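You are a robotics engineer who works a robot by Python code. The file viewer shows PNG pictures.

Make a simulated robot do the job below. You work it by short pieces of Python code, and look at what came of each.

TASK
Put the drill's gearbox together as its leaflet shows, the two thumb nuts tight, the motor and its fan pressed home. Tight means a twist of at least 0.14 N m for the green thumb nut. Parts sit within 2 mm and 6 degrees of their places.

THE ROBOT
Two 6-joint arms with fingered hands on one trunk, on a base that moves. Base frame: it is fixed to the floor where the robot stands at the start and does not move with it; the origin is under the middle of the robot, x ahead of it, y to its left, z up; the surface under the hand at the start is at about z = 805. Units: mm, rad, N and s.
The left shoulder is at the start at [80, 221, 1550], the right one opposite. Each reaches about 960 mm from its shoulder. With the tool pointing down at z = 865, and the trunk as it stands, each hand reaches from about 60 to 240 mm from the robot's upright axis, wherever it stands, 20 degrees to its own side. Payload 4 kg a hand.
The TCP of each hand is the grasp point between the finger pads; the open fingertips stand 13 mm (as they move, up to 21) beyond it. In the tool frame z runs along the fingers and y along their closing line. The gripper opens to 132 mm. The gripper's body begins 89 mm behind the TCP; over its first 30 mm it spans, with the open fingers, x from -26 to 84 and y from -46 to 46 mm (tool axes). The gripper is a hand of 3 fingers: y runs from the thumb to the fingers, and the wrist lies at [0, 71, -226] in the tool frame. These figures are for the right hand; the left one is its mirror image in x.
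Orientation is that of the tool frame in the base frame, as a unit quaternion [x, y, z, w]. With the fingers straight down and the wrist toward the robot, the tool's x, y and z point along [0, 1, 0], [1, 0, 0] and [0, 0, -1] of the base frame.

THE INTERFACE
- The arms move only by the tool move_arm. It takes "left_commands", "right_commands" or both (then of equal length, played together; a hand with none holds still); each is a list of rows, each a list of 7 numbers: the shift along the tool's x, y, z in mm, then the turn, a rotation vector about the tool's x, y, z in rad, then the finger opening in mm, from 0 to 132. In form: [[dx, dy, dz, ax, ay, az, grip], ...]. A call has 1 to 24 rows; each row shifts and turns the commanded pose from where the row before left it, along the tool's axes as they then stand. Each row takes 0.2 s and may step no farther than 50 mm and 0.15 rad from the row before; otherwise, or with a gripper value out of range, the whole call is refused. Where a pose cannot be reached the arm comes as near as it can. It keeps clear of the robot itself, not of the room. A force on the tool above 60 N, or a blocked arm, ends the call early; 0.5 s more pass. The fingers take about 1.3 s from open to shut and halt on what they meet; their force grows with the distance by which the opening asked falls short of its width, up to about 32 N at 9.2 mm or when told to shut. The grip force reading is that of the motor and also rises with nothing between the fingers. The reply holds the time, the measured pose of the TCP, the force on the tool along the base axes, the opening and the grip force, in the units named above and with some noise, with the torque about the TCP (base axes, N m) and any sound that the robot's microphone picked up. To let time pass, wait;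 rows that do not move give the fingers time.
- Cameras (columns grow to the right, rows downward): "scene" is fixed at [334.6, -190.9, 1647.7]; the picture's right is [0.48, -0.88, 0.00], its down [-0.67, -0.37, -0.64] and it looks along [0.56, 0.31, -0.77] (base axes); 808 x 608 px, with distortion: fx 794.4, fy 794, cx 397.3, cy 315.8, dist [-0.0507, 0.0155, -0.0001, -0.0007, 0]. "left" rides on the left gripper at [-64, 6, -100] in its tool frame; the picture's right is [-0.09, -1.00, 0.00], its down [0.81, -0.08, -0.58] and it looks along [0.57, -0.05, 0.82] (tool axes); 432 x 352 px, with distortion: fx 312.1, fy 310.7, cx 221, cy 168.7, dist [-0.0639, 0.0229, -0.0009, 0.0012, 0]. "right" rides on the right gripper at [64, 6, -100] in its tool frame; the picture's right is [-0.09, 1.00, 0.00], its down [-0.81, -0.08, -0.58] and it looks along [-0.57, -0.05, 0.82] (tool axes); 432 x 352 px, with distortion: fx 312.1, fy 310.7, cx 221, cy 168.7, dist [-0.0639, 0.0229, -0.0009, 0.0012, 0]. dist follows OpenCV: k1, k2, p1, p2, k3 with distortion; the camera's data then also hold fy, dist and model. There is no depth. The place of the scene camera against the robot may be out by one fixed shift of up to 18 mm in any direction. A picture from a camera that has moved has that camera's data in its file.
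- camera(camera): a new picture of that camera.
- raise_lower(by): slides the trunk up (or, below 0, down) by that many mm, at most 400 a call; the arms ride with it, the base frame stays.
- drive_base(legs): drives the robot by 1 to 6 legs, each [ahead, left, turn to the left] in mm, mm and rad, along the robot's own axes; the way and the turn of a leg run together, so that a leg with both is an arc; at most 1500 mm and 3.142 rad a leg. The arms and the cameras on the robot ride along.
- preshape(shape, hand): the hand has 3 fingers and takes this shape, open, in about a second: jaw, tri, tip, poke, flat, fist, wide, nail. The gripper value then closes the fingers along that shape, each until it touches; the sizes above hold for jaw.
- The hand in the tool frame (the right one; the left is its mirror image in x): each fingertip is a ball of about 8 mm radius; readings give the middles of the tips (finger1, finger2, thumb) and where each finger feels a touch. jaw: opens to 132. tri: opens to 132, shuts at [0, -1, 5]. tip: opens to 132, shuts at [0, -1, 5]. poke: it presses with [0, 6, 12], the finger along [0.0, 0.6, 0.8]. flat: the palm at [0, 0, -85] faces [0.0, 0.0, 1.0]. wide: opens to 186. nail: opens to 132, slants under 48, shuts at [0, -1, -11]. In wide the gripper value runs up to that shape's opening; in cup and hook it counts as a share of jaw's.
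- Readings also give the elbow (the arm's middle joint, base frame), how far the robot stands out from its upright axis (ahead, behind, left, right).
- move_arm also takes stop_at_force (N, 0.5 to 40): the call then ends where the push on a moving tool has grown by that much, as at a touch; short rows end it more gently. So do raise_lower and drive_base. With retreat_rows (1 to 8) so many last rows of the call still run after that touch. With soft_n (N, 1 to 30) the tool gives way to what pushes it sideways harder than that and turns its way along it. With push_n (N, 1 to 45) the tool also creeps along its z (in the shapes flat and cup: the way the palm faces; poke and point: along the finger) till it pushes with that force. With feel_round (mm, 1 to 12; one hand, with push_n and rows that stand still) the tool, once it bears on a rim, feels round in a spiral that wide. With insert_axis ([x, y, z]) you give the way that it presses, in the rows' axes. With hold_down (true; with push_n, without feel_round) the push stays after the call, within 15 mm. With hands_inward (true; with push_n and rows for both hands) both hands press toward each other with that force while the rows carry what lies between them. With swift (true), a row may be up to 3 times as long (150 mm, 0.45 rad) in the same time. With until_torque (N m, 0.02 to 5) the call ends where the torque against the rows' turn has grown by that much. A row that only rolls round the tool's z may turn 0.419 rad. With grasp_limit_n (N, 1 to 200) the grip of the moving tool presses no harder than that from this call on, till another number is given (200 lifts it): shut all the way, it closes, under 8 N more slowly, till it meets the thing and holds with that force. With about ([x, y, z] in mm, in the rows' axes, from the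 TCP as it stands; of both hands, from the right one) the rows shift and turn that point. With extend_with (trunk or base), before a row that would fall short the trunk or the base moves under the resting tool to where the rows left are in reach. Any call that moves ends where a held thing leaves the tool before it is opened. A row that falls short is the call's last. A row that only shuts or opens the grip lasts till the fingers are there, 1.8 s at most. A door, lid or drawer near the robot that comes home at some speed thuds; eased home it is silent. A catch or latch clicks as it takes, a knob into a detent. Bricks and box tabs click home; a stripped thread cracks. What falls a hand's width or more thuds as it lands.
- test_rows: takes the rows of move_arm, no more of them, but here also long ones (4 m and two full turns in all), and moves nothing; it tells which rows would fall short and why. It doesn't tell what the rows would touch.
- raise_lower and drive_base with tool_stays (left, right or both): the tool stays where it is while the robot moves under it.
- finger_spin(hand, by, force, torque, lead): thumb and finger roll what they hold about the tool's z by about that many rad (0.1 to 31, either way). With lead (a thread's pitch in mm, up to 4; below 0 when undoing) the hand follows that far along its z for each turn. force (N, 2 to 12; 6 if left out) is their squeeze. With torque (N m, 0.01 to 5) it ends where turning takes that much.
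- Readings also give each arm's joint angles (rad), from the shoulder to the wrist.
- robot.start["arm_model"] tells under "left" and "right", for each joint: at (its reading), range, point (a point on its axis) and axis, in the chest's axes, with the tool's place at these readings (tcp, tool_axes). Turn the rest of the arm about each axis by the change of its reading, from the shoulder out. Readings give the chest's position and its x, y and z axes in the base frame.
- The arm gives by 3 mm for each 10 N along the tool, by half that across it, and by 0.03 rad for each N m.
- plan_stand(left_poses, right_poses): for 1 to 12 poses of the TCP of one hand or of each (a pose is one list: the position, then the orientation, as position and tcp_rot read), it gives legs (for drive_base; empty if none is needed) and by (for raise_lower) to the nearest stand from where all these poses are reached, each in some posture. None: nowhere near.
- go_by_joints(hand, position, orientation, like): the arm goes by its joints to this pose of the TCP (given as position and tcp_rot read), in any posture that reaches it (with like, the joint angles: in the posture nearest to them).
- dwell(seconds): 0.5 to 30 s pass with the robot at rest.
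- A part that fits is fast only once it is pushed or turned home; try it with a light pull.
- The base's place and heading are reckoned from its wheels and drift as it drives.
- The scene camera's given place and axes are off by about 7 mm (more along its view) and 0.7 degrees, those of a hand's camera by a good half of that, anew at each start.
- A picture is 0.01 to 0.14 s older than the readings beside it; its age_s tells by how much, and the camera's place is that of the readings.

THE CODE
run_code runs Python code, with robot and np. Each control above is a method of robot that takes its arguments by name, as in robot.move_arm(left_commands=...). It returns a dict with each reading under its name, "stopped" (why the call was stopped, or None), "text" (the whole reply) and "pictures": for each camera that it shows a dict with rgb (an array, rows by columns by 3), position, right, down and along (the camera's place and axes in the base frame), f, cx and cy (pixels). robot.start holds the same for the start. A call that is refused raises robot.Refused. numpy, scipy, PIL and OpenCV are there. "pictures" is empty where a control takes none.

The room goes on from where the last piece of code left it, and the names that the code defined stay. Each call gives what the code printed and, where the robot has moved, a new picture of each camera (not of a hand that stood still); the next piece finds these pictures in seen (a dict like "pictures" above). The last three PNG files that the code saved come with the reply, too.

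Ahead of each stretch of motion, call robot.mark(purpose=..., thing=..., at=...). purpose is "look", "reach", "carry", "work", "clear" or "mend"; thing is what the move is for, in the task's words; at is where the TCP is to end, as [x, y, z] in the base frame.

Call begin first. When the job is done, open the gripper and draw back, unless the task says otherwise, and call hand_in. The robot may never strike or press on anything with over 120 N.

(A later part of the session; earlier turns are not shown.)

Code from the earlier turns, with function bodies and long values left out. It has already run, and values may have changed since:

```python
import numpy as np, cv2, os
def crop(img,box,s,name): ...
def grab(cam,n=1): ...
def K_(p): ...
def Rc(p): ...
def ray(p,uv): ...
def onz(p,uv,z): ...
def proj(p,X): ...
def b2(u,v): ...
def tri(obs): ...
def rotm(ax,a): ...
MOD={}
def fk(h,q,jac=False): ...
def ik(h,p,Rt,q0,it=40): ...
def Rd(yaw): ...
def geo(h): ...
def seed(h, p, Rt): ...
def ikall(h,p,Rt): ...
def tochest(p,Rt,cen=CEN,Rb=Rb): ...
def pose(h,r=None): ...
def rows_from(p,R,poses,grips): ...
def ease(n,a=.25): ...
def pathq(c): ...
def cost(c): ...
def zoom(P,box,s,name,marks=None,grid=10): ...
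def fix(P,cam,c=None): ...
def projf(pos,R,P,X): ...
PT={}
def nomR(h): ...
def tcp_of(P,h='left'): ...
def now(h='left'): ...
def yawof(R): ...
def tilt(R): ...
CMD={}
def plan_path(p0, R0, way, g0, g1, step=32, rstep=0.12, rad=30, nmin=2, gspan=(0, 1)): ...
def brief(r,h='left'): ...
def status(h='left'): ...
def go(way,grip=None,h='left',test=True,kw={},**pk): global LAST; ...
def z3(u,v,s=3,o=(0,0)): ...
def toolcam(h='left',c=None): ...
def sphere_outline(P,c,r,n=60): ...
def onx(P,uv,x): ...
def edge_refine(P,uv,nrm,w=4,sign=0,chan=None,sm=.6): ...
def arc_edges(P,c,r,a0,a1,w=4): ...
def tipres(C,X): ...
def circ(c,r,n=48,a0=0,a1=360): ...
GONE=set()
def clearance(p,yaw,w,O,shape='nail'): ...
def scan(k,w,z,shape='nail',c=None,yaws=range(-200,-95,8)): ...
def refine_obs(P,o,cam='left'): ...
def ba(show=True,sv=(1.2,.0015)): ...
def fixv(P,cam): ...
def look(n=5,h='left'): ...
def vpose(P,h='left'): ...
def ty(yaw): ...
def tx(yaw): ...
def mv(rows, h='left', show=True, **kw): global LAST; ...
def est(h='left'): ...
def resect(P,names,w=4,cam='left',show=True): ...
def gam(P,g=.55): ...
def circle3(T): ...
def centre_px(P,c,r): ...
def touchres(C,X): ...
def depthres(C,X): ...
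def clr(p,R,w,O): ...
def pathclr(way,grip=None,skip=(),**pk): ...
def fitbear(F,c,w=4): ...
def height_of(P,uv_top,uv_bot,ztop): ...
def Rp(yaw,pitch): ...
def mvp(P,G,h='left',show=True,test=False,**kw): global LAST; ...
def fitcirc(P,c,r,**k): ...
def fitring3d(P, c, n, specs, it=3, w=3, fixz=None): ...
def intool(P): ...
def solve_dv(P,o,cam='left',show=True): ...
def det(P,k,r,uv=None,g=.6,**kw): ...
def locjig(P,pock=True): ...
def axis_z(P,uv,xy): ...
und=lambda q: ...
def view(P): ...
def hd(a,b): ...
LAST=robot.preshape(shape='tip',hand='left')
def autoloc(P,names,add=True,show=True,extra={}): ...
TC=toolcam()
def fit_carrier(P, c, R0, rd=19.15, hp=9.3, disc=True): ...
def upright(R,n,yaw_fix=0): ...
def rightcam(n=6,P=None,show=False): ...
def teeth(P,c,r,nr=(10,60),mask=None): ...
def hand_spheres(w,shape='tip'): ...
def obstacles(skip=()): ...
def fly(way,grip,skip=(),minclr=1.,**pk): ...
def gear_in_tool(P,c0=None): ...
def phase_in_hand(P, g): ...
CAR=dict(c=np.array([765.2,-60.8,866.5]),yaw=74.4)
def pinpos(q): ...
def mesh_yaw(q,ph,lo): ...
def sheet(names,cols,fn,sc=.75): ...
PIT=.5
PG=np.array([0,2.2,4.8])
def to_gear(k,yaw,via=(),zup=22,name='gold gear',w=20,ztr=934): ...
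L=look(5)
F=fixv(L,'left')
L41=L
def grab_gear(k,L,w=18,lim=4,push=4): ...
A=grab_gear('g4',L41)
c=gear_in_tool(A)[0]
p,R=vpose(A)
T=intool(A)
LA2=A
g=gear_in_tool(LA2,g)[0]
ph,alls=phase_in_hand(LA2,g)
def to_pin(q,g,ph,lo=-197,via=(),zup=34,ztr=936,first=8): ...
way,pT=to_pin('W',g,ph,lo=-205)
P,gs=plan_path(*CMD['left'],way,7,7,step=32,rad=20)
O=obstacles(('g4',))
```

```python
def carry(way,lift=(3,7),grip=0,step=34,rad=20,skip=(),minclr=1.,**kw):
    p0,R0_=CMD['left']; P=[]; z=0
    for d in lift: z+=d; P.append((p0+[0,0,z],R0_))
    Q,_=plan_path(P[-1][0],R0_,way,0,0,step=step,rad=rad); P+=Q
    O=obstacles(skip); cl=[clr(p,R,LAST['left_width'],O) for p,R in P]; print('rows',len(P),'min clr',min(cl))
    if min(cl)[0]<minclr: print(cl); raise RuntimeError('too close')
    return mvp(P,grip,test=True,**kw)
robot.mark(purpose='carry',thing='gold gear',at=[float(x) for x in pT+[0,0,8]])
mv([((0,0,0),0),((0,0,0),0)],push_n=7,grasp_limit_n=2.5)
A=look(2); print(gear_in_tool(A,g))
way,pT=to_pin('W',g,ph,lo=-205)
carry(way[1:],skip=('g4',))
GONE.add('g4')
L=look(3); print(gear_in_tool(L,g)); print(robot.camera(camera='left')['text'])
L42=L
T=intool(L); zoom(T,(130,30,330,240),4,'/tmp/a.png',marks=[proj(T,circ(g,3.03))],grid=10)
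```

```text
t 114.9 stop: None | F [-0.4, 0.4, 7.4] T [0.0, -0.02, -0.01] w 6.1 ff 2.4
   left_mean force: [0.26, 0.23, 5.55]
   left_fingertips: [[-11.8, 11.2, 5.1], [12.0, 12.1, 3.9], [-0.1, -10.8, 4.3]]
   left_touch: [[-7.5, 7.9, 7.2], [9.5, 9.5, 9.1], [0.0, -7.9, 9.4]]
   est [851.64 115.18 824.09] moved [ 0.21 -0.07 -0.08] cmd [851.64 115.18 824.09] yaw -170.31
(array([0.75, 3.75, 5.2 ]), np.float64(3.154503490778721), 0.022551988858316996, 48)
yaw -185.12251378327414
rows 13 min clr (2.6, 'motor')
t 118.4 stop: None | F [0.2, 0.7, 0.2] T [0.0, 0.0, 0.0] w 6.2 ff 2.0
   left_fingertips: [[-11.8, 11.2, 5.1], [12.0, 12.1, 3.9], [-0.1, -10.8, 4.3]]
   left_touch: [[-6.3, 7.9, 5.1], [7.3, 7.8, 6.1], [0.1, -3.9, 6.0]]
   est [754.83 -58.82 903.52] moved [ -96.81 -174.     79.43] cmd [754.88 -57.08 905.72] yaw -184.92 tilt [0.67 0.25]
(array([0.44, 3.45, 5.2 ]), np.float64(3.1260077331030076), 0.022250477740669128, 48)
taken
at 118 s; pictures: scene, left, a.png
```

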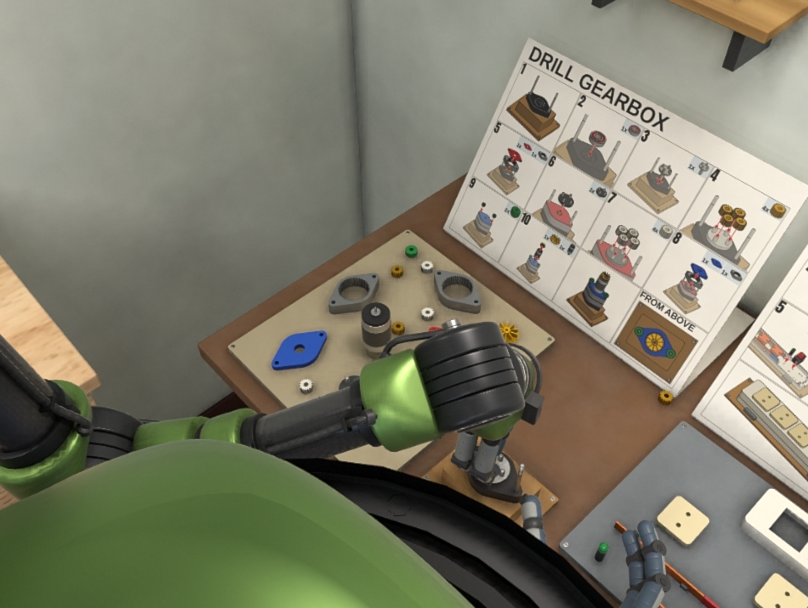

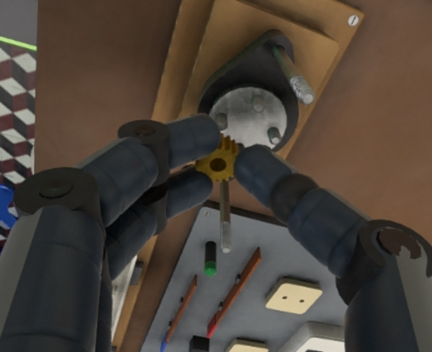

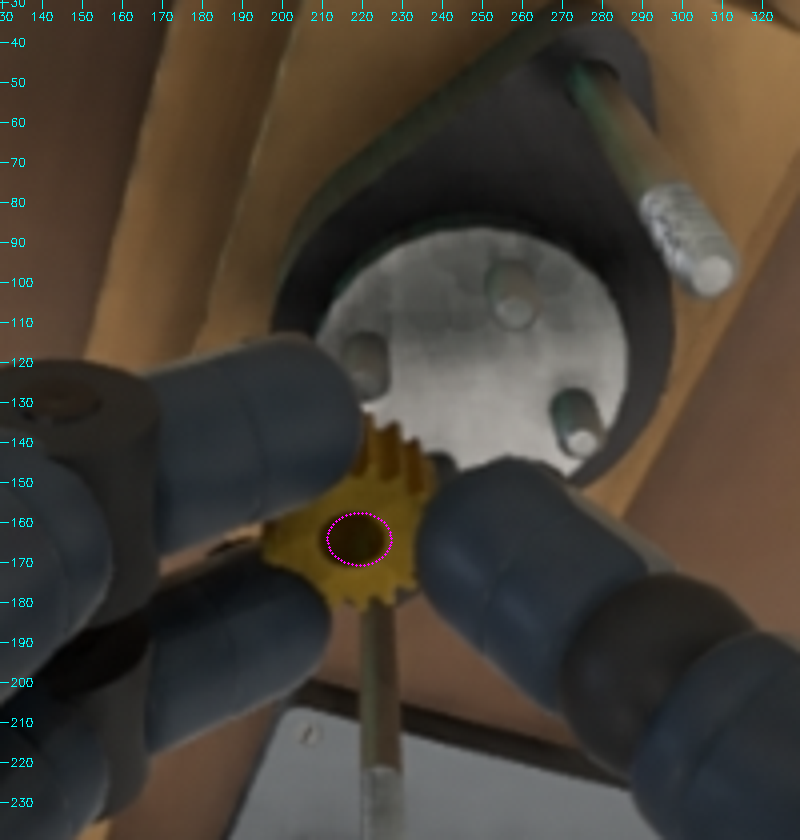

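```python
L=look(8); o=locjig(L); F=fixv(L,'left'); G=gam(F,.7)
for q in 'NEW':
    c,r,m,e=fitcirc(G,pinpos(q),1.55,w=2.5,sign=-1,thr=.8,it=3); print(q,c-pinpos(q),r,m,len(e))
g1_=gear_in_tool(L,g)[0]; p,R=vpose(L); gw=p+R@g1_; print('gear',gw,'pin',pinpos('W'),'d',pinpos('W')-gw)
zoom(F,(180,0,380,200),5,'/tmp/a.png',marks=[proj(F,circ(pinpos(q),1.55)) for q in 'NEWS']+[proj(F,circ(PT['sLt'],1.5)),proj(F,circ(CAR['c']-[0,0,9.2],19.3)),proj(F,circ(PT['b2'],2.85))],grid=10)
Q=rightcam(8,show=True); 
zoom(Q,(140,140,270,250),7,'/tmp/b.png',marks=[proj(Q,circ(pinpos(q),1.55)) for q in 'NEWS']+[proj(Q,circ(gw,9)),proj(Q,circ(gw-[0,0,9.3],9)),proj(Q,circ(PT['sLt'],1.5)),proj(Q,circ(PT['sRt'],1.5))],grid=10)
L42=L
```

```text
b2 (2.85, 0.05, 48) sLt (1.51, 0.03, 48)
loc ['b2', 'sLt'] dv-prior [-0.65  0.5  -0.8 ] [-0.01  0.   -0.01] res 0.12 tcp [754.18 -58.33 902.72]
N [ 0.06 -0.4   0.  ] 1.7680320580611617 0.09781485524157363 48
E [ 0.12 -0.67  0.  ] 1.7217859833344475 0.10762580038876901 48
W [0.02 0.29 0.  ] 1.3223043556159588 0.10335043260851595 48
gear [750.76 -58.44 897.48] pin [752.17 -57.16 866.5 ] d [  1.4    1.28 -30.98]
[[-0.8500000238418579, 0.0], [-0.800000011920929, -0.009999999776482582], [-0.949999988079071, 0.4399999976158142], [-0.8299999833106995, -0.03999999910593033]]
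at 118 s; pictures: a.png, b.png
```

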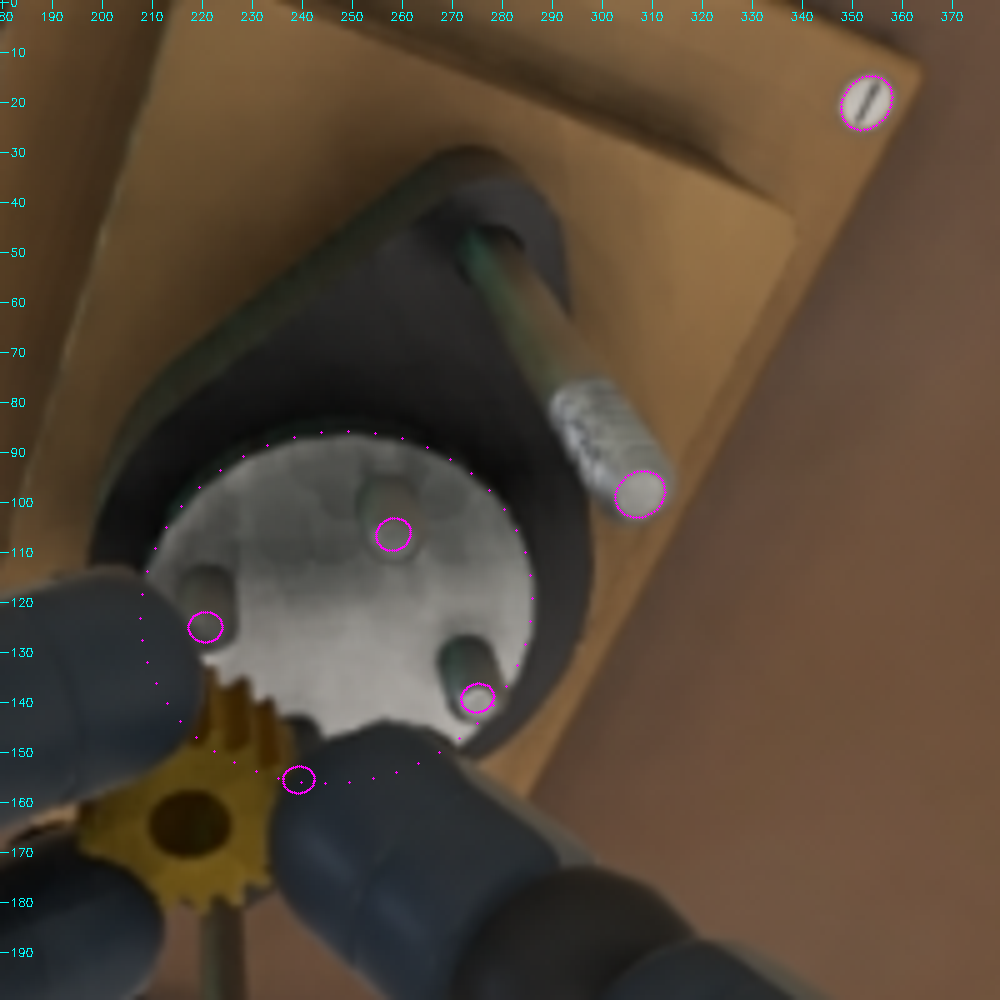

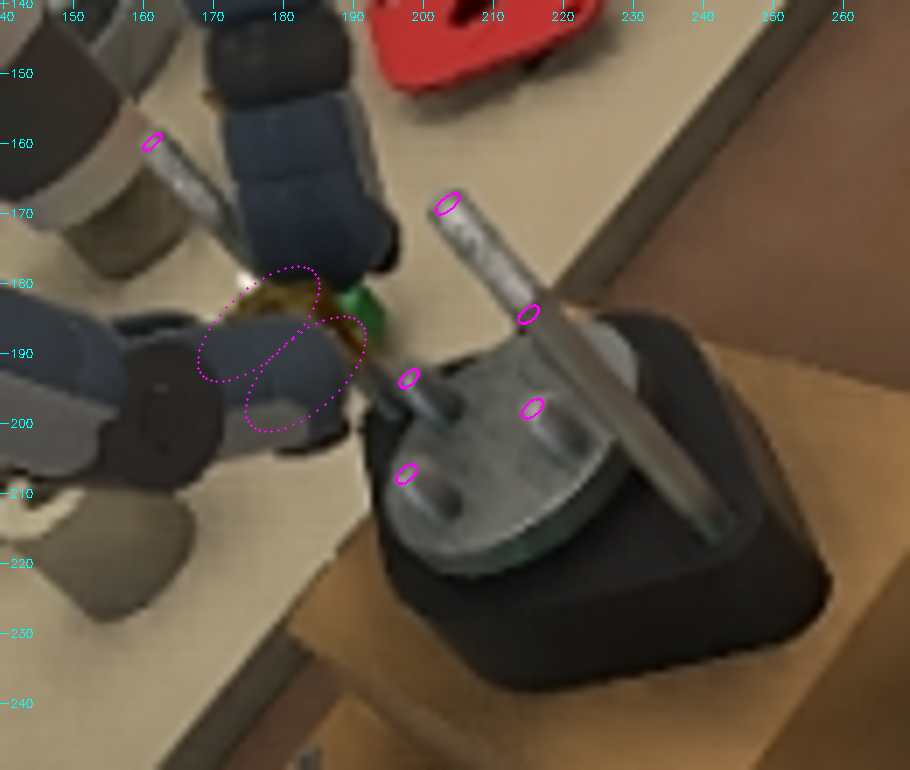

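```python
def gear_now(q,g0,n=6,show=True):
    L=look(n); o=locjig(L); g1_=gear_in_tool(L,g0); gg=g1_[0]
    # depth ambiguity: the fingers centre the gear at tool x ~0.1
    cam=TC['position']; t=(0.25-cam[0])/(gg[0]-cam[0]); gg2=cam+(gg-cam)*(1+(t-1)*.5)
    p,R=vpose(L); gw=p+R@gg2; d=pinpos(q)-gw
    print('in tool',gg,g1_[1:],'used',gg2,'| d',d,'gap',-d[2]-9.3)
    return L,gw,d
def to_gap(d,gap,grip=0,**kw):
    dz=d[2]+9.3+gap
    return mv([((d[0]*.6,d[1]*.6,dz*.3),grip),((d[0]*.4,d[1]*.4,dz*.45),grip),((0,0,dz*.25),grip)],**kw)
L,gw,d=gear_now('W',g)
to_gap(d,2.5)
L,gw,d=gear_now('W',g); L43=L
def show_place(L,gw):
    F=fixv(L,'left'); Q=rightcam(8)
    zoom(F,(150,0,430,220),4,'/tmp/a.png',marks=[proj(F,circ(pinpos(q),1.55)) for q in 'NEWS']+[proj(F,circ(PT['sLt'],1.5)),proj(F,circ(CAR['c']-[0,0,9.2],19.3)),proj(F,circ(PT['b2'],2.85))],grid=10)
    zoom(Q,(160,150,270,240),8,'/tmp/b.png',marks=[proj(Q,circ(pinpos(q),1.55)) for q in 'NEWS']+[proj(Q,circ(gw-[0,0,9.3],9))],grid=10)
show_place(L,gw)
```

```text
b2 (2.86, 0.05, 48) sLt (1.52, 0.03, 48)
loc ['b2', 'sLt'] dv-prior [-0.65  0.49 -0.79] [-0.01  0.   -0.01] res 0.11 tcp [754.18 -58.33 902.73]
in tool [0.43 3.46 5.2 ] (np.float64(3.1250681136890246), 0.03160220950734671, 48) used [0.34 3.46 5.06] | d [  1.4    1.19 -31.12] gap 21.822736915692712
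t 119.5 stop: None | F [1.1, -0.7, 0.1] T [0.0, 0.01, -0.01] w 6.2 ff 2.6
   left_fingertips: [[-11.8, 11.2, 5.1], [12.0, 12.1, 3.9], [-0.1, -10.8, 4.3]]
   left_touch: [[-6.3, 8.0, 4.4], [6.6, 7.8, 6.4], [0.6, -3.8, 6.0]]
   est [757.07 -55.78 883.07] moved [  2.24   3.04 -20.44] cmd [756.28 -55.89 886.4 ] yaw -184.80
b2 (2.86, 0.03, 48) sLt (1.49, 0.03, 48)
loc ['b2', 'sLt'] dv-prior [-1.34 -0.1  -0.51] [-0.    0.01 -0.01] res 0.03 tcp [755.73 -55.88 882.56]
in tool [0.43 3.46 5.2 ] (np.float64(3.103538419189764), 0.028005349996574447, 48) used [0.34 3.46 5.07] | d [ -0.14  -1.25 -10.95] gap 1.6509360677184297
at 120 s; pictures: scene, left, a.png, b.png
```

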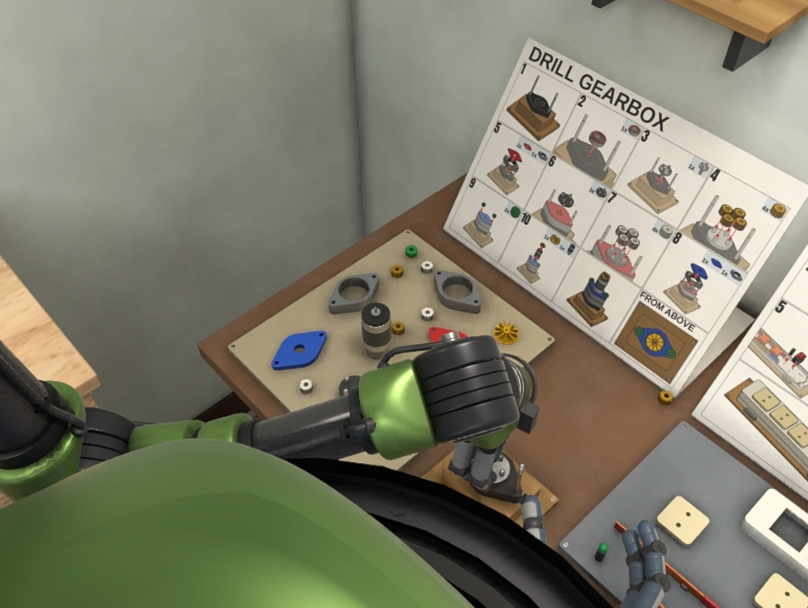

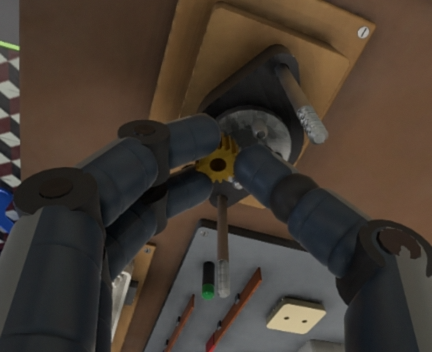

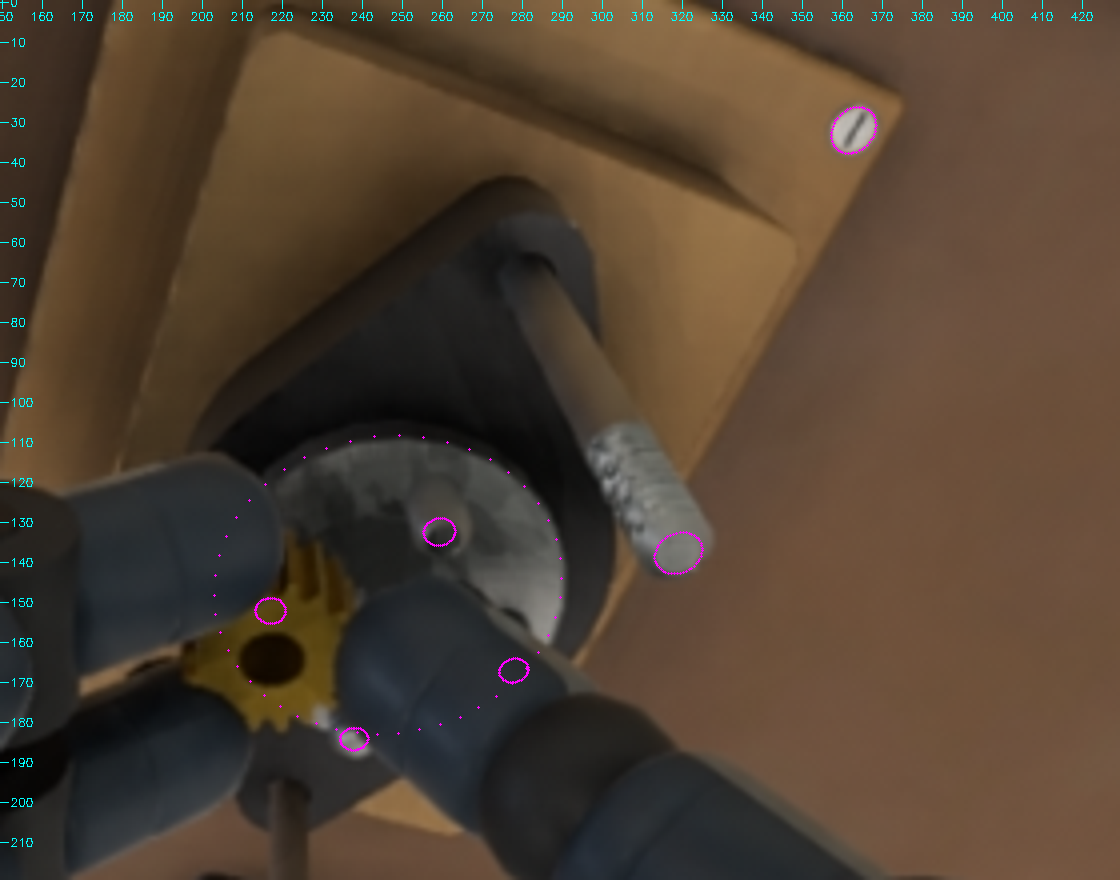

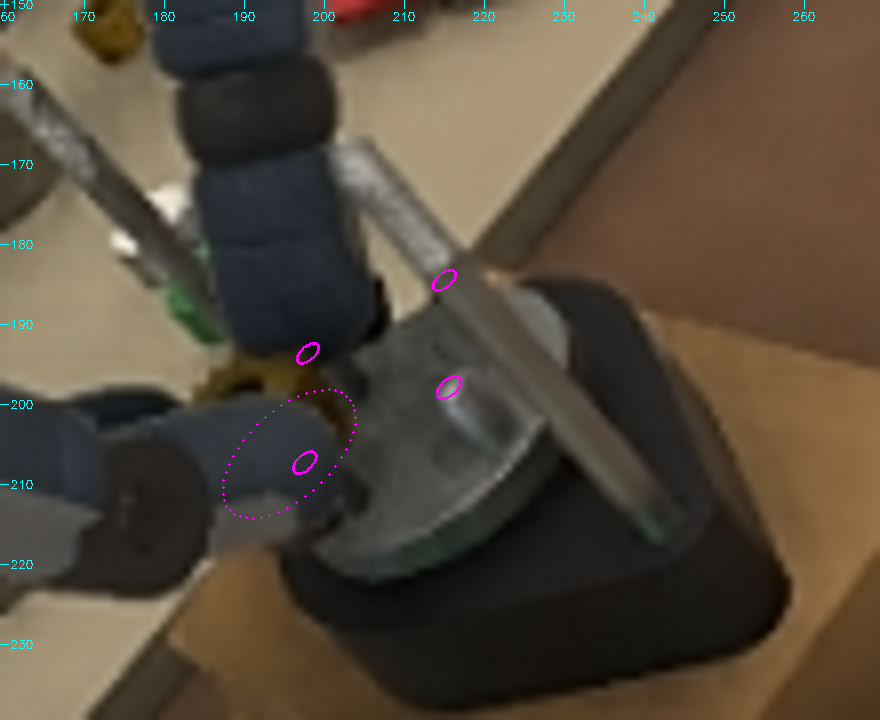

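```python
CAR['c']=np.array([765.25,-61.1,866.5])
L,gw,d=gear_now('W',g)
mv([((d[0],d[1],-.6),0),((0,0,0),0)])
L,gw,d=gear_now('W',g); L44=L
```

```text
b2 (2.86, 0.03, 48) sLt (1.49, 0.03, 48)
loc ['b2', 'sLt'] dv-prior [-1.35 -0.1  -0.49] [-0.    0.01 -0.01] res 0.03 tcp [755.72 -55.88 882.58]
in tool [0.43 3.45 5.2 ] (np.float64(3.0974481562042087), 0.03199154811418947, 48) used [0.34 3.46 5.06] | d [ -0.08  -1.55 -10.98] gap 1.6754176771399436
t 120.3 stop: None | F [0.2, -0.1, 0.3] T [-0.03, 0.06, -0.03] w 6.2 ff 2.7
   left_fingertips: [[-11.8, 11.2, 5.1], [12.0, 12.1, 3.9], [-0.1, -10.8, 4.3]]
   left_touch: [[-5.5, 8.1, 4.8], [6.7, 9.1, 5.5], [-0.3, -4.3, 5.9]]
   est [756.46 -58.56 882.51] moved [-0.61 -2.77 -0.57] cmd [756.2  -57.44 885.8 ] yaw -184.91
b2 (2.86, 0.04, 48) sLt (1.48, 0.04, 47)
loc ['b2', 'sLt'] dv-prior [-0.92  1.25 -0.78] [ 0.01 -0.02 -0.  ] res 0.12 tcp [755.54 -57.31 881.73]
in tool [0.44 3.44 5.2 ] (np.float64(3.1009589458460693), 0.027502476031908252, 48) used [0.34 3.45 5.06] | d [  0.09  -0.13 -10.13] gap 0.8279596517962311
at 120 s; pictures: scene
```

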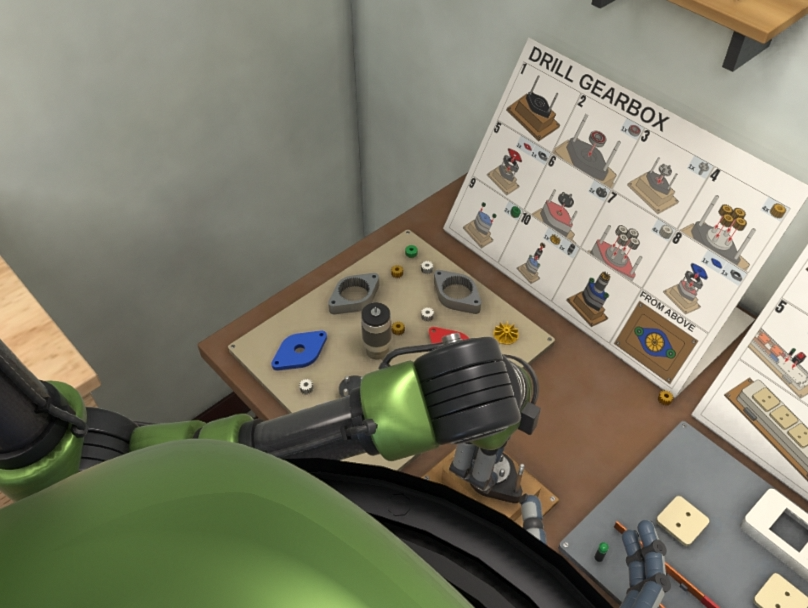

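```python
mv([((0,0,-1.6),0),((0,0,-1.3),0),((0,0,0),0),((0,0,0),0)])
L,gw,d=gear_now('W',g)
ok=np.hypot(*d[:2])<.8 and abs(LAST['left_contact_force'][2])<2
if ok:
    robot.mark(purpose='clear',thing='gold gear',at=[float(x) for x in CMD['left'][0]+[0,0,50]])
    mv([((0,0,0),12),((0,0,0),12)])
    L=look(6); locjig(L); show_place(L,pinpos('W')); L45=L
```

```text
t 121.1 stop: None | F [0.4, 0.7, 0.6] T [-0.01, -0.01, 0.01] w 6.2 ff 2.6
   left_mean force: [0.18, 0.05, 0.15]
   left_fingertips: [[-11.8, 11.2, 5.1], [12.0, 12.1, 3.9], [-0.1, -10.8, 4.3]]
   left_touch: [[-5.5, 7.7, 5.2], [7.3, 8.2, 5.8], [-0.1, -3.6, 6.4]]
   est [756.1  -58.29 880.36] moved [-0.36  0.27 -2.15] cmd [756.2  -57.44 882.9 ] yaw -184.94
b2 (2.87, 0.05, 48) sLt (1.55, 0.04, 48)
loc ['b2', 'sLt'] dv-prior [-1.18  0.45 -0.61] [ 0.   -0.04 -0.01] res 0.23 tcp [754.91 -57.84 879.75]
in tool [0.42 3.45 5.2 ] (np.float64(3.0470092652785863), 0.04479988036431415, 48) used [0.34 3.46 5.07] | d [ 0.72  0.4  -8.13] gap -1.167267597954197
at 121 s; pictures: scene
```

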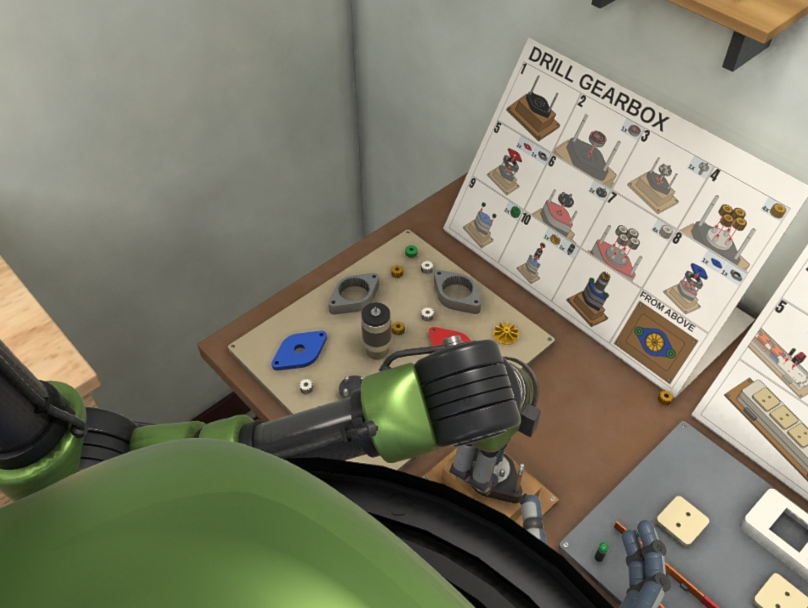

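```python
mv([((.6,.3,-1.2),0),((0,0,0),0)])
robot.mark(purpose='clear',thing='gold gear',at=[float(x) for x in CMD['left'][0]+[0,0,50]])
mv([((0,0,0),12),((0,0,0),12)])
L=look(6); locjig(L); show_place(L,pinpos('W')+[0,0,0.1]); L45=L
```

```text
t 121.7 stop: None | F [-0.6, 0.0, -0.4] T [-0.04, 0.02, -0.02] w 6.2 ff 2.2
   left_fingertips: [[-11.8, 11.2, 5.1], [12.0, 12.1, 3.9], [-0.1, -10.8, 4.3]]
   left_touch: [[-6.0, 8.7, 6.0], [6.7, 7.5, 5.7], [0.2, -4.2, 5.8]]
   est [756.93 -57.54 878.33] moved [ 0.83  0.75 -2.03] cmd [756.8  -57.14 881.7 ] yaw -185.00
t 122.8 stop: None | F [-0.5, -0.4, 0.0] T [-0.01, 0.0, 0.01] w 11.9 ff 0.0
   left_mean force: [0.02, 0.09, -0.14]
   left_fingertips: [[-11.5, 13.6, 6.7], [12.0, 13.5, 5.0], [-0.2, -14.3, 3.8]]
   est [757.09 -57.44 878.23] moved [ 0.16  0.1  -0.1 ] cmd [756.8  -57.14 881.7 ] yaw -184.99
b2 (2.86, 0.04, 48) sLt (1.52, 0.07, 47)
loc ['b2', 'sLt'] dv-prior [-1.21  0.23 -0.35] [ 0.01 -0.04 -0.01] res 0.21 tcp [755.88 -57.21 877.87]
at 123 s; pictures: scene, left, a.png, b.png
```

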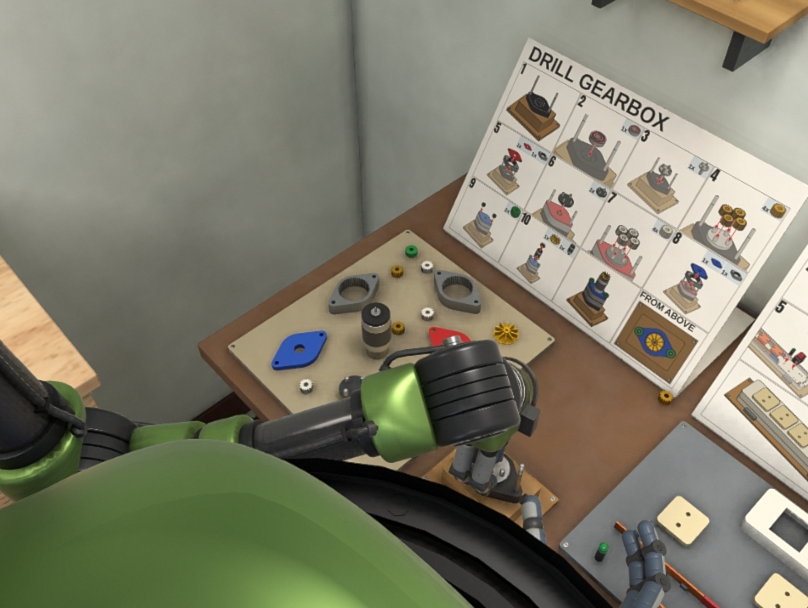

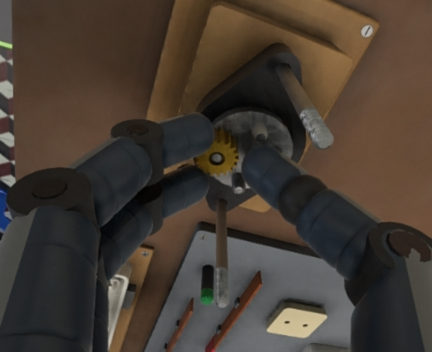

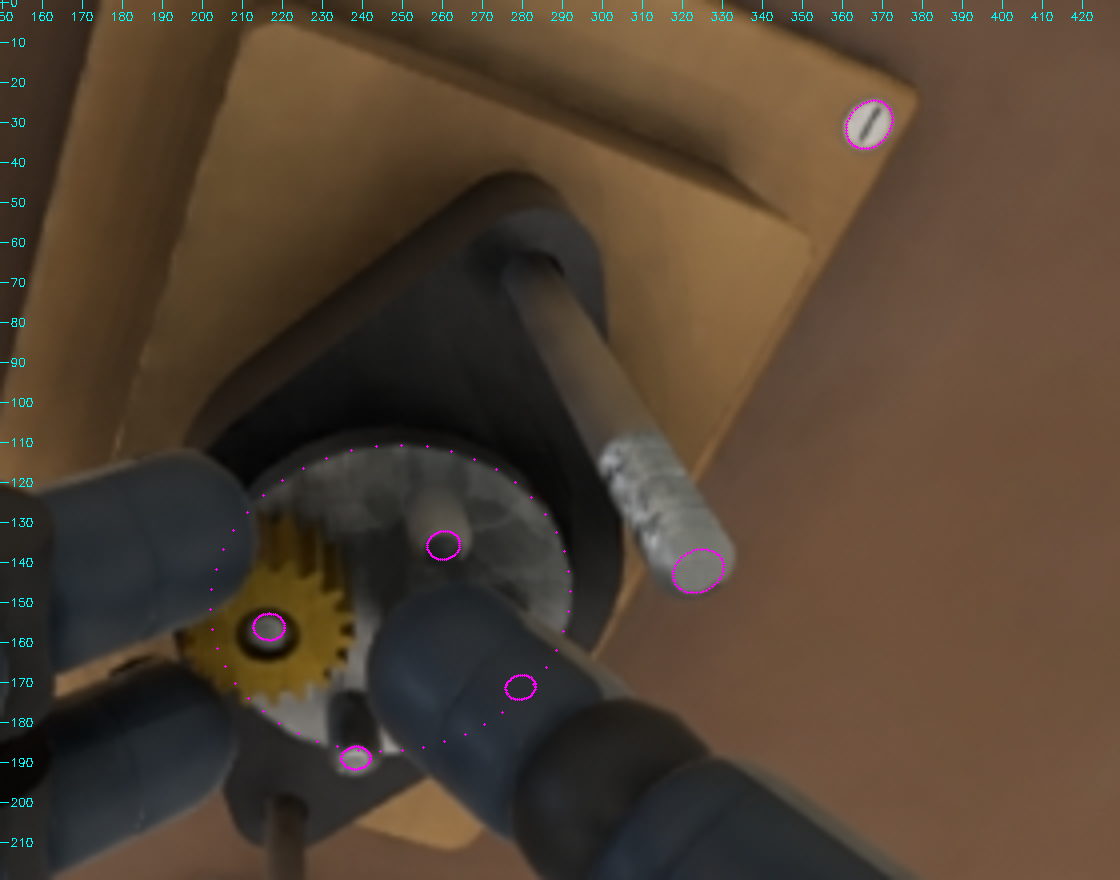

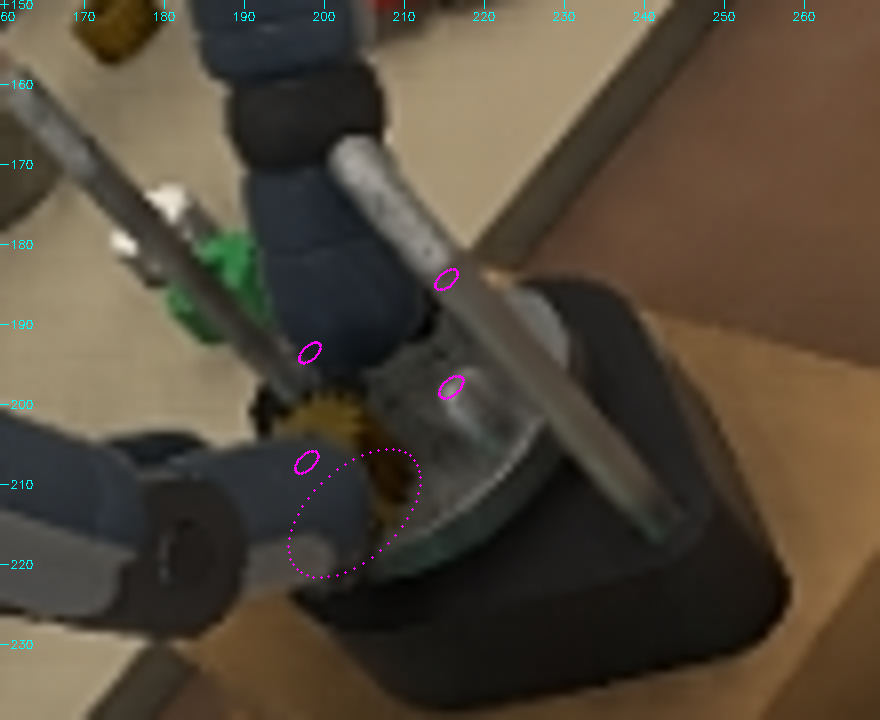

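```python
PG=np.array([0.1,2.9,5.0])
def room(k,yaws,w=18):
    O=obstacles((k,))
    for yaw in yaws:
        R=Rp(yaw,PIT); pT=PT[k]-R@PG
        s=ikall('left',*tochest(pT,R,np.array(LAST['chest position']),np.array(LAST['chest axes'])))
        print(yaw,min(clr(pT+[0,0,z],R,w,O) for z in (0,5,10,20,30,50)),clr(pT,R,6,O),[round(float(m),2) for q,m in s])
print([k for k in LAST if 'chest' in k])
room('g2',range(-140,-95,4))
room('g1',range(-180,-95,6))
```

```text
['chest position', 'chest axes']
-140 (-5.9, 'motor') (-6.5, 'motor') [0.8, 0.37]
-136 (-3.8, 'motor') (-4.3, 'motor') [0.77, 0.39]
-132 (-1.8, 'motor') (-2.4, 'motor') [0.73, 0.41]
-128 (0.1, 'motor') (-0.6, 'motor') [0.7, 0.42]
-124 (1.7, 'motor') (1.1, 'motor') [0.66, -0.4, 0.43]
-120 (3.2, 'motor') (2.5, 'motor') [0.63, 0.43]
-116 (4.5, 'motor') (3.8, 'motor') [0.6, -0.32, 0.43]
-112 (5.6, 'motor') (4.9, 'motor') [0.57, 0.43]
-108 (6.8, 'motor') (5.8, 'motor') [0.55, -0.21, 0.43]
-104 (8.0, 'motor') (6.5, 'motor') [0.5, 0.42]
-100 (9.3, 'motor') (7.3, 'motor') [-0.06, 0.41, 0.41]
-96 (9.6, 'red') (8.1, 'motor') []
-180 (-2.4, 'ringA') (1.9, 'ringA') [0.17, -0.08, -0.08]
-174 (-2.0, 'ringA') (1.9, 'ringA') [-0.05, 0.36, 0.05]
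-168 (-0.8, 'ringA') (2.3, 'ringA') [0.34, 0.01, 0.17]
-162 (1.0, 'ringA') (3.0, 'ringA') []
-156 (2.9, 'ringA') (4.1, 'ringA') []
-150 (5.1, 'ringA') (5.6, 'ringA') []
-144 (7.4, 'ringA') (7.1, 'ringA') []
-138 (9.4, 'ringA') (8.8, 'ringA') []
-132 (11.1, 'ringA') (10.4, 'ringA') []
-126 (12.9, 'ringA') (11.6, 'ringA') []
-120 (12.0, 'w1') (12.4, 'w1') []
-114 (10.3, 'w1') (11.4, 'w1') []
-108 (8.8, 'w1') (10.6, 'w1') []
-102 (7.4, 'w1') (9.9, 'w1') []
-96 (6.2, 'w1') (9.4, 'w1') []
at 123 s; pictures: none, as the robot has not moved
```

```python
def reach(p,R,h='left'):
    p0,R0=CMD[h]; P,gs=plan_path(p0,R0,[(np.r_[p0[:2],940],R0),(np.r_[p[:2],930],R),(p,R)],20,20,step=45,rstep=.14)
    t=robot.test_rows(**{h+'_commands':rows_from(p0,R0,P,gs)})['text']; return t
for k,yaw in (('g1',-132),('g1',-150),('w1',-140),('nutA',-140),('w2',-140),('g2',-118)):
    R=Rp(yaw,PIT); print(k,yaw,reach(PT[k]-R@PG,R)[:400])
cp=np.array(LAST['chest position']); ca=np.array(LAST['chest axes'])
for dz in (0,-30,-60,-90,-120):
    print('trunk',dz)
    for k,c,yaws in (('g1',PT['g1'],(-150,-132,-115)),('w1',PT['w1'],(-170,-150,-130,-115)),('nutA',PT['nutA'],(-170,-150,-130,-115)),('GX',np.array([988.8,-205.9,810.8]),(-210,-190,-170,-150,-130)),('jig',np.array([766,-61,875]),(-215,-198,-170,-150,-135)),('jighi',np.array([766,-61,1000]),(-215,-198,-170,-150,-135)),('w3',PT['w3'],(-170,-150,-130,-110,-90))):
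        out=[]
        for yaw in yaws:
            R=Rp(yaw,PIT); s=ikall('left',*tochest(c-R@PG,R,cp+[0,0,dz],ca)); s=[m for q,m in s if q[5]<0]
            out.append((yaw,round(float(max(s)),2) if s else None))
        print('  ',k,out)
```

```text
g1 -132 every row is in reach
left fingertips at the last pose, as now bent (base frame): [[996.0, 195.0, 815.0], [1014.0, 179.0, 816.0], [1024.0, 209.0, 817.0]]
g1 -150 every row is in reach
left fingertips at the last pose, as now bent (base frame): [[997.0, 200.0, 815.0], [1009.0, 180.0, 816.0], [1028.0, 205.0, 817.0]]
w1 -140 every row is in reach
left fingertips at the last pose, as now bent (base frame): [[1024.0, 164.0, 815.0], [1039.0, 146.0, 816.0], [1053.0, 173.0, 817.0]]
nutA -140 every row is in reach
left fingertips at the last pose, as now bent (base frame): [[1038.0, 197.0, 818.0], [1054.0, 179.0, 819.0], [1068.0, 207.0, 820.0]]
w2 -140 every row is in reach
left fingertips at the last pose, as now bent (base frame): [[945.0, 123.0, 815.0], [961.0, 104.0, 816.0], [975.0, 132.0, 817.0]]
g2 -118 every row is in reach
left fingertips at the last pose, as now bent (base frame): [[906.0, 140.0, 815.0], [927.0, 129.0, 816.0], [930.0, 160.0, 817.0]]
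trunk 0
   g1 [(-150, None), (-132, None), (-115, None)]
   w1 [(-170, None), (-150, None), (-130, None), (-115, None)]
   nutA [(-170, None), (-150, None), (-130, None), (-115, None)]
   GX [(-210, None), (-190, None), (-170, None), (-150, None), (-130, None)]
   jig [(-215, -0.03), (-198, 0.33), (-170, 0.64), (-150, 0.45), (-135, 0.31)]
   jighi [(-215, -0.05), (-198, 0.23), (-170, 0.36), (-150, 0.2), (-135, 0.07)]
   w3 [(-170, 0.39), (-150, 0.73), (-130, 0.53), (-110, 0.32), (-90, 0.12)]
trunk -30
   g1 [(-150, 0.43), (-132, None), (-115, None)]
   w1 [(-170, None), (-150, None), (-130, None), (-115, None)]
   nutA [(-170, None), (-150, None), (-130, None), (-115, None)]
   GX [(-210, None), (-190, None), (-170, None), (-150, None), (-130, None)]
   jig [(-215, -0.03), (-198, 0.3), (-170, 0.57), (-150, 0.39), (-135, 0.25)]
   jighi [(-215, -0.05), (-198, 0.21), (-170, 0.3), (-150, 0.15), (-135, 0.02)]
   w3 [(-170, 0.36), (-150, 0.66), (-130, 0.46), (-110, 0.25), (-90, 0.05)]
trunk -60
   g1 [(-150, 0.64), (-132, 0.36), (-115, None)]
   w1 [(-170, None), (-150, None), (-130, None), (-115, None)]
   nutA [(-170, None), (-150, None), (-130, None), (-115, None)]
   GX [(-210, None), (-190, None), (-170, None), (-150, None), (-130, None)]
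   jig [(-215, -0.04), (-198, 0.28), (-170, 0.5), (-150, 0.33), (-135, 0.19)]
   jighi [(-215, -0.06), (-198, 0.19), (-170, 0.25), (-150, 0.1), (-135, -0.03)]
   w3 [(-170, 0.33), (-150, 0.58), (-130, 0.39), (-110, 0.19), (-90, -0.01)]
trunk -90
   g1 [(-150, 0.74), (-132, 0.58), (-115, None)]
   w1 [(-170, 0.42), (-150, None), (-130, None), (-115, None)]
   nutA [(-170, 0.38), (-150, None), (-130, None), (-115, None)]
   GX [(-210, None), (-190, None), (-170, None), (-150, None), (-130, None)]
   jig [(-215, -0.04), (-198, 0.26), (-170, 0.44), (-150, 0.27), (-135, 0.13)]
   jighi [(-215, -0.06), (-198, 0.17), (-170, 0.19), (-150, 0.05), (-135, -0.07)]
   w3 [(-170, 0.3), (-150, 0.51), (-130, 0.33), (-110, 0.13), (-90, -0.07)]
trunk -120
   g1 [(-150, 0.69), (-132, 0.7), (-115, 0.45)]
   w1 [(-170, 0.38), (-150, 0.48), (-130, None), (-115, None)]
   nutA [(-170, 0.32), (-150, 0.37), (-130, None), (-115, None)]
   GX [(-210, None), (-190, None), (-170, None), (-150, None), (-130, None)]
   jig [(-215, -0.05), (-198, 0.24), (-170, 0.37), (-150, 0.21), (-135, 0.08)]
   jighi [(-215, -0.07), (-198, 0.15), (-170, 0.14), (-150, 0.01), (-135, -0.11)]
   w3 [(-170, 0.27), (-150, 0.43), (-130, 0.26), (-110, 0.07), (-90, -0.13)]
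at 123 s; pictures: scene
```

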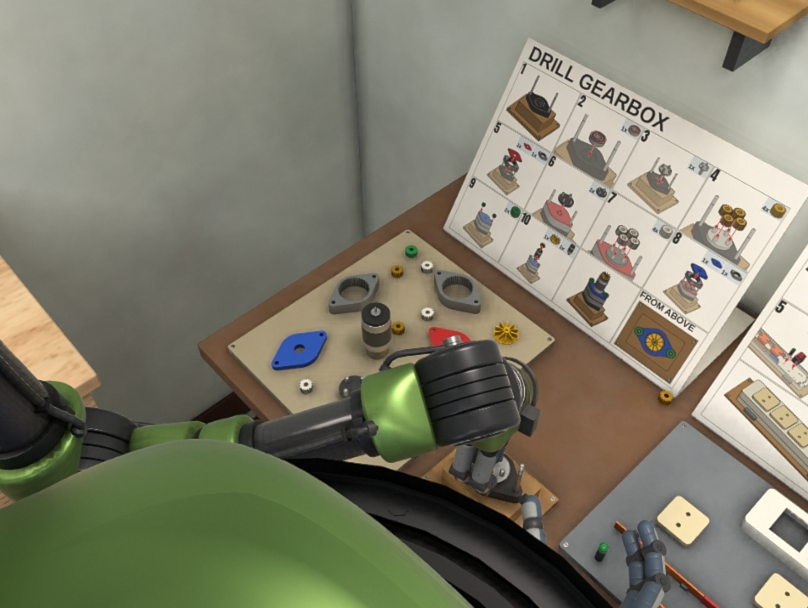

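```python
for ca_ in (ca,ca.T):
    s=ikall('left',*tochest(*now(),cp,ca_)); print([np.round(q,2) for q,m in s])
print(LAST['left_joint angles'])
print(MOD['left']['rng'])
```

```text
[array([-1.09,  0.34,  0.  ,  1.46, -0.46, -1.27, -2.42]), array([-1.09,  0.34,  0.  ,  1.46,  2.68,  1.27,  0.72])]
[array([-0.66,  0.04,  0.  ,  1.86, -0.53, -1.42, -2.33]), array([-0.66,  0.04,  0.  ,  1.86,  2.62,  1.42,  0.81])]
[-0.661, 0.033, 0.0, 1.876, -0.529, -1.429, -2.328]
[[-1.87  1.87]
 [-1.15  2.16]
 [ 0.    0.  ]
 [ 0.03  2.57]
 [-2.86  2.86]
 [-2.01  2.01]
 [-3.    3.  ]]
at 123 s; pictures: none, as the robot has not moved
```

```python
def margin(p,R,dz=0,h='left'):
    s=ikall(h,*tochest(p,R,np.array(LAST['chest position'])+[0,0,dz],np.array(LAST['chest axes']).T)); s=[m for q,m in s if q[5]<0]
    return round(float(max(s)),2) if s else None
def room(k,yaws,w=18):
    O=obstacles((k,))
    for yaw in yaws:
        R=Rp(yaw,PIT); pT=PT[k]-R@PG
        print(yaw,min(clr(pT+[0,0,z],R,w,O) for z in (0,5,10,20,30,50)),clr(pT,R,6,O),margin(pT,R))
print([(y,margin(np.array([766,-61,880.]),Rp(y,PIT)),margin(np.array([766,-61,940.]),Rp(y,PIT))) for y in range(-215,-100,10)])
def to_gear(k,yaw,via=(),zup=24,name='gold gear',w=18,ztr=938,zpre=915):
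    R=Rp(yaw,PIT); pT=PT[k]-R@PG; p0,R0_=CMD['left']
    robot.mark(purpose='reach',thing=name,at=[float(x) for x in pT])
    way=[(np.r_[p0[:2],ztr],R0_),(np.r_[p0[0]+(pT[0]-p0[0])*.25,max(p0[1]+45,p0[1]+(pT[1]-p0[1])*.25),ztr],Rp(yawof(R0_)*.8+yaw*.2,PIT))]+list(via)+[(np.r_[pT[:2],zpre],R),(pT+[0,0,zup],R)]
    if p0[2]>ztr-8: way=way[1:]
    fly(way,w,skip=(k,),step=32,rad=22,gspan=(.15,.6),kw=dict(grasp_limit_n=200))
to_gear('g2',-117,zpre=925)
L=look(5); o=autoloc(L,['g2','w2','w4','g1','w1','nutB','redL','redR','rAN','rAF','rBL','rBR'])
F=fixv(L,'left'); zoom(F,(0,0,432,352),2.5,'/tmp/a.png',marks=[proj(F,circ(PT['g2'],3.0)),proj(F,circ(PT['g2'],9))],grid=0)
L46=L
```

```text
[(-215, 0.1, 0.07), (-205, 0.3, 0.25), (-195, 0.49, 0.42), (-185, 0.59, 0.44), (-175, 0.5, 0.36), (-165, 0.4, 0.27), (-155, 0.3, 0.17), (-145, 0.19, 0.07), (-135, 0.09, -0.03), (-125, -0.01, -0.13), (-115, -0.1, -0.22), (-105, -0.19, -0.32)]
rows 17 min clearance (4.2, 'motor')
t 126.8 stop: None | F [-0.5, -0.2, -0.4] T [-0.02, 0.02, 0.0] w 17.4 ff 0.0
   left_fingertips: [[-11.9, 16.6, 6.0], [11.4, 16.9, 4.8], [-0.5, -18.3, 4.4]]
tcp [921.48 148.04 845.08] yaw -116.98 tilt [0.24 0.42] | cmd [922.71 146.51 847.87] -117.00
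loc ['w2', 'w1', 'rAF', 'rBL', 'rBR'] dv-prior [-0.05 -0.22 -0.14] [-0.01  0.02  0.01] res 0.17 tcp [921.64 147.4  844.8 ]
rejected [('g2', 3.0, 9.0, 0), ('g1', 1.47, 0.13, 39), ('redL', 3.48, 0.23, 43), ('redR', 2.85, 9.0, 0)]
at 127 s; pictures: scene, left, a.png
```

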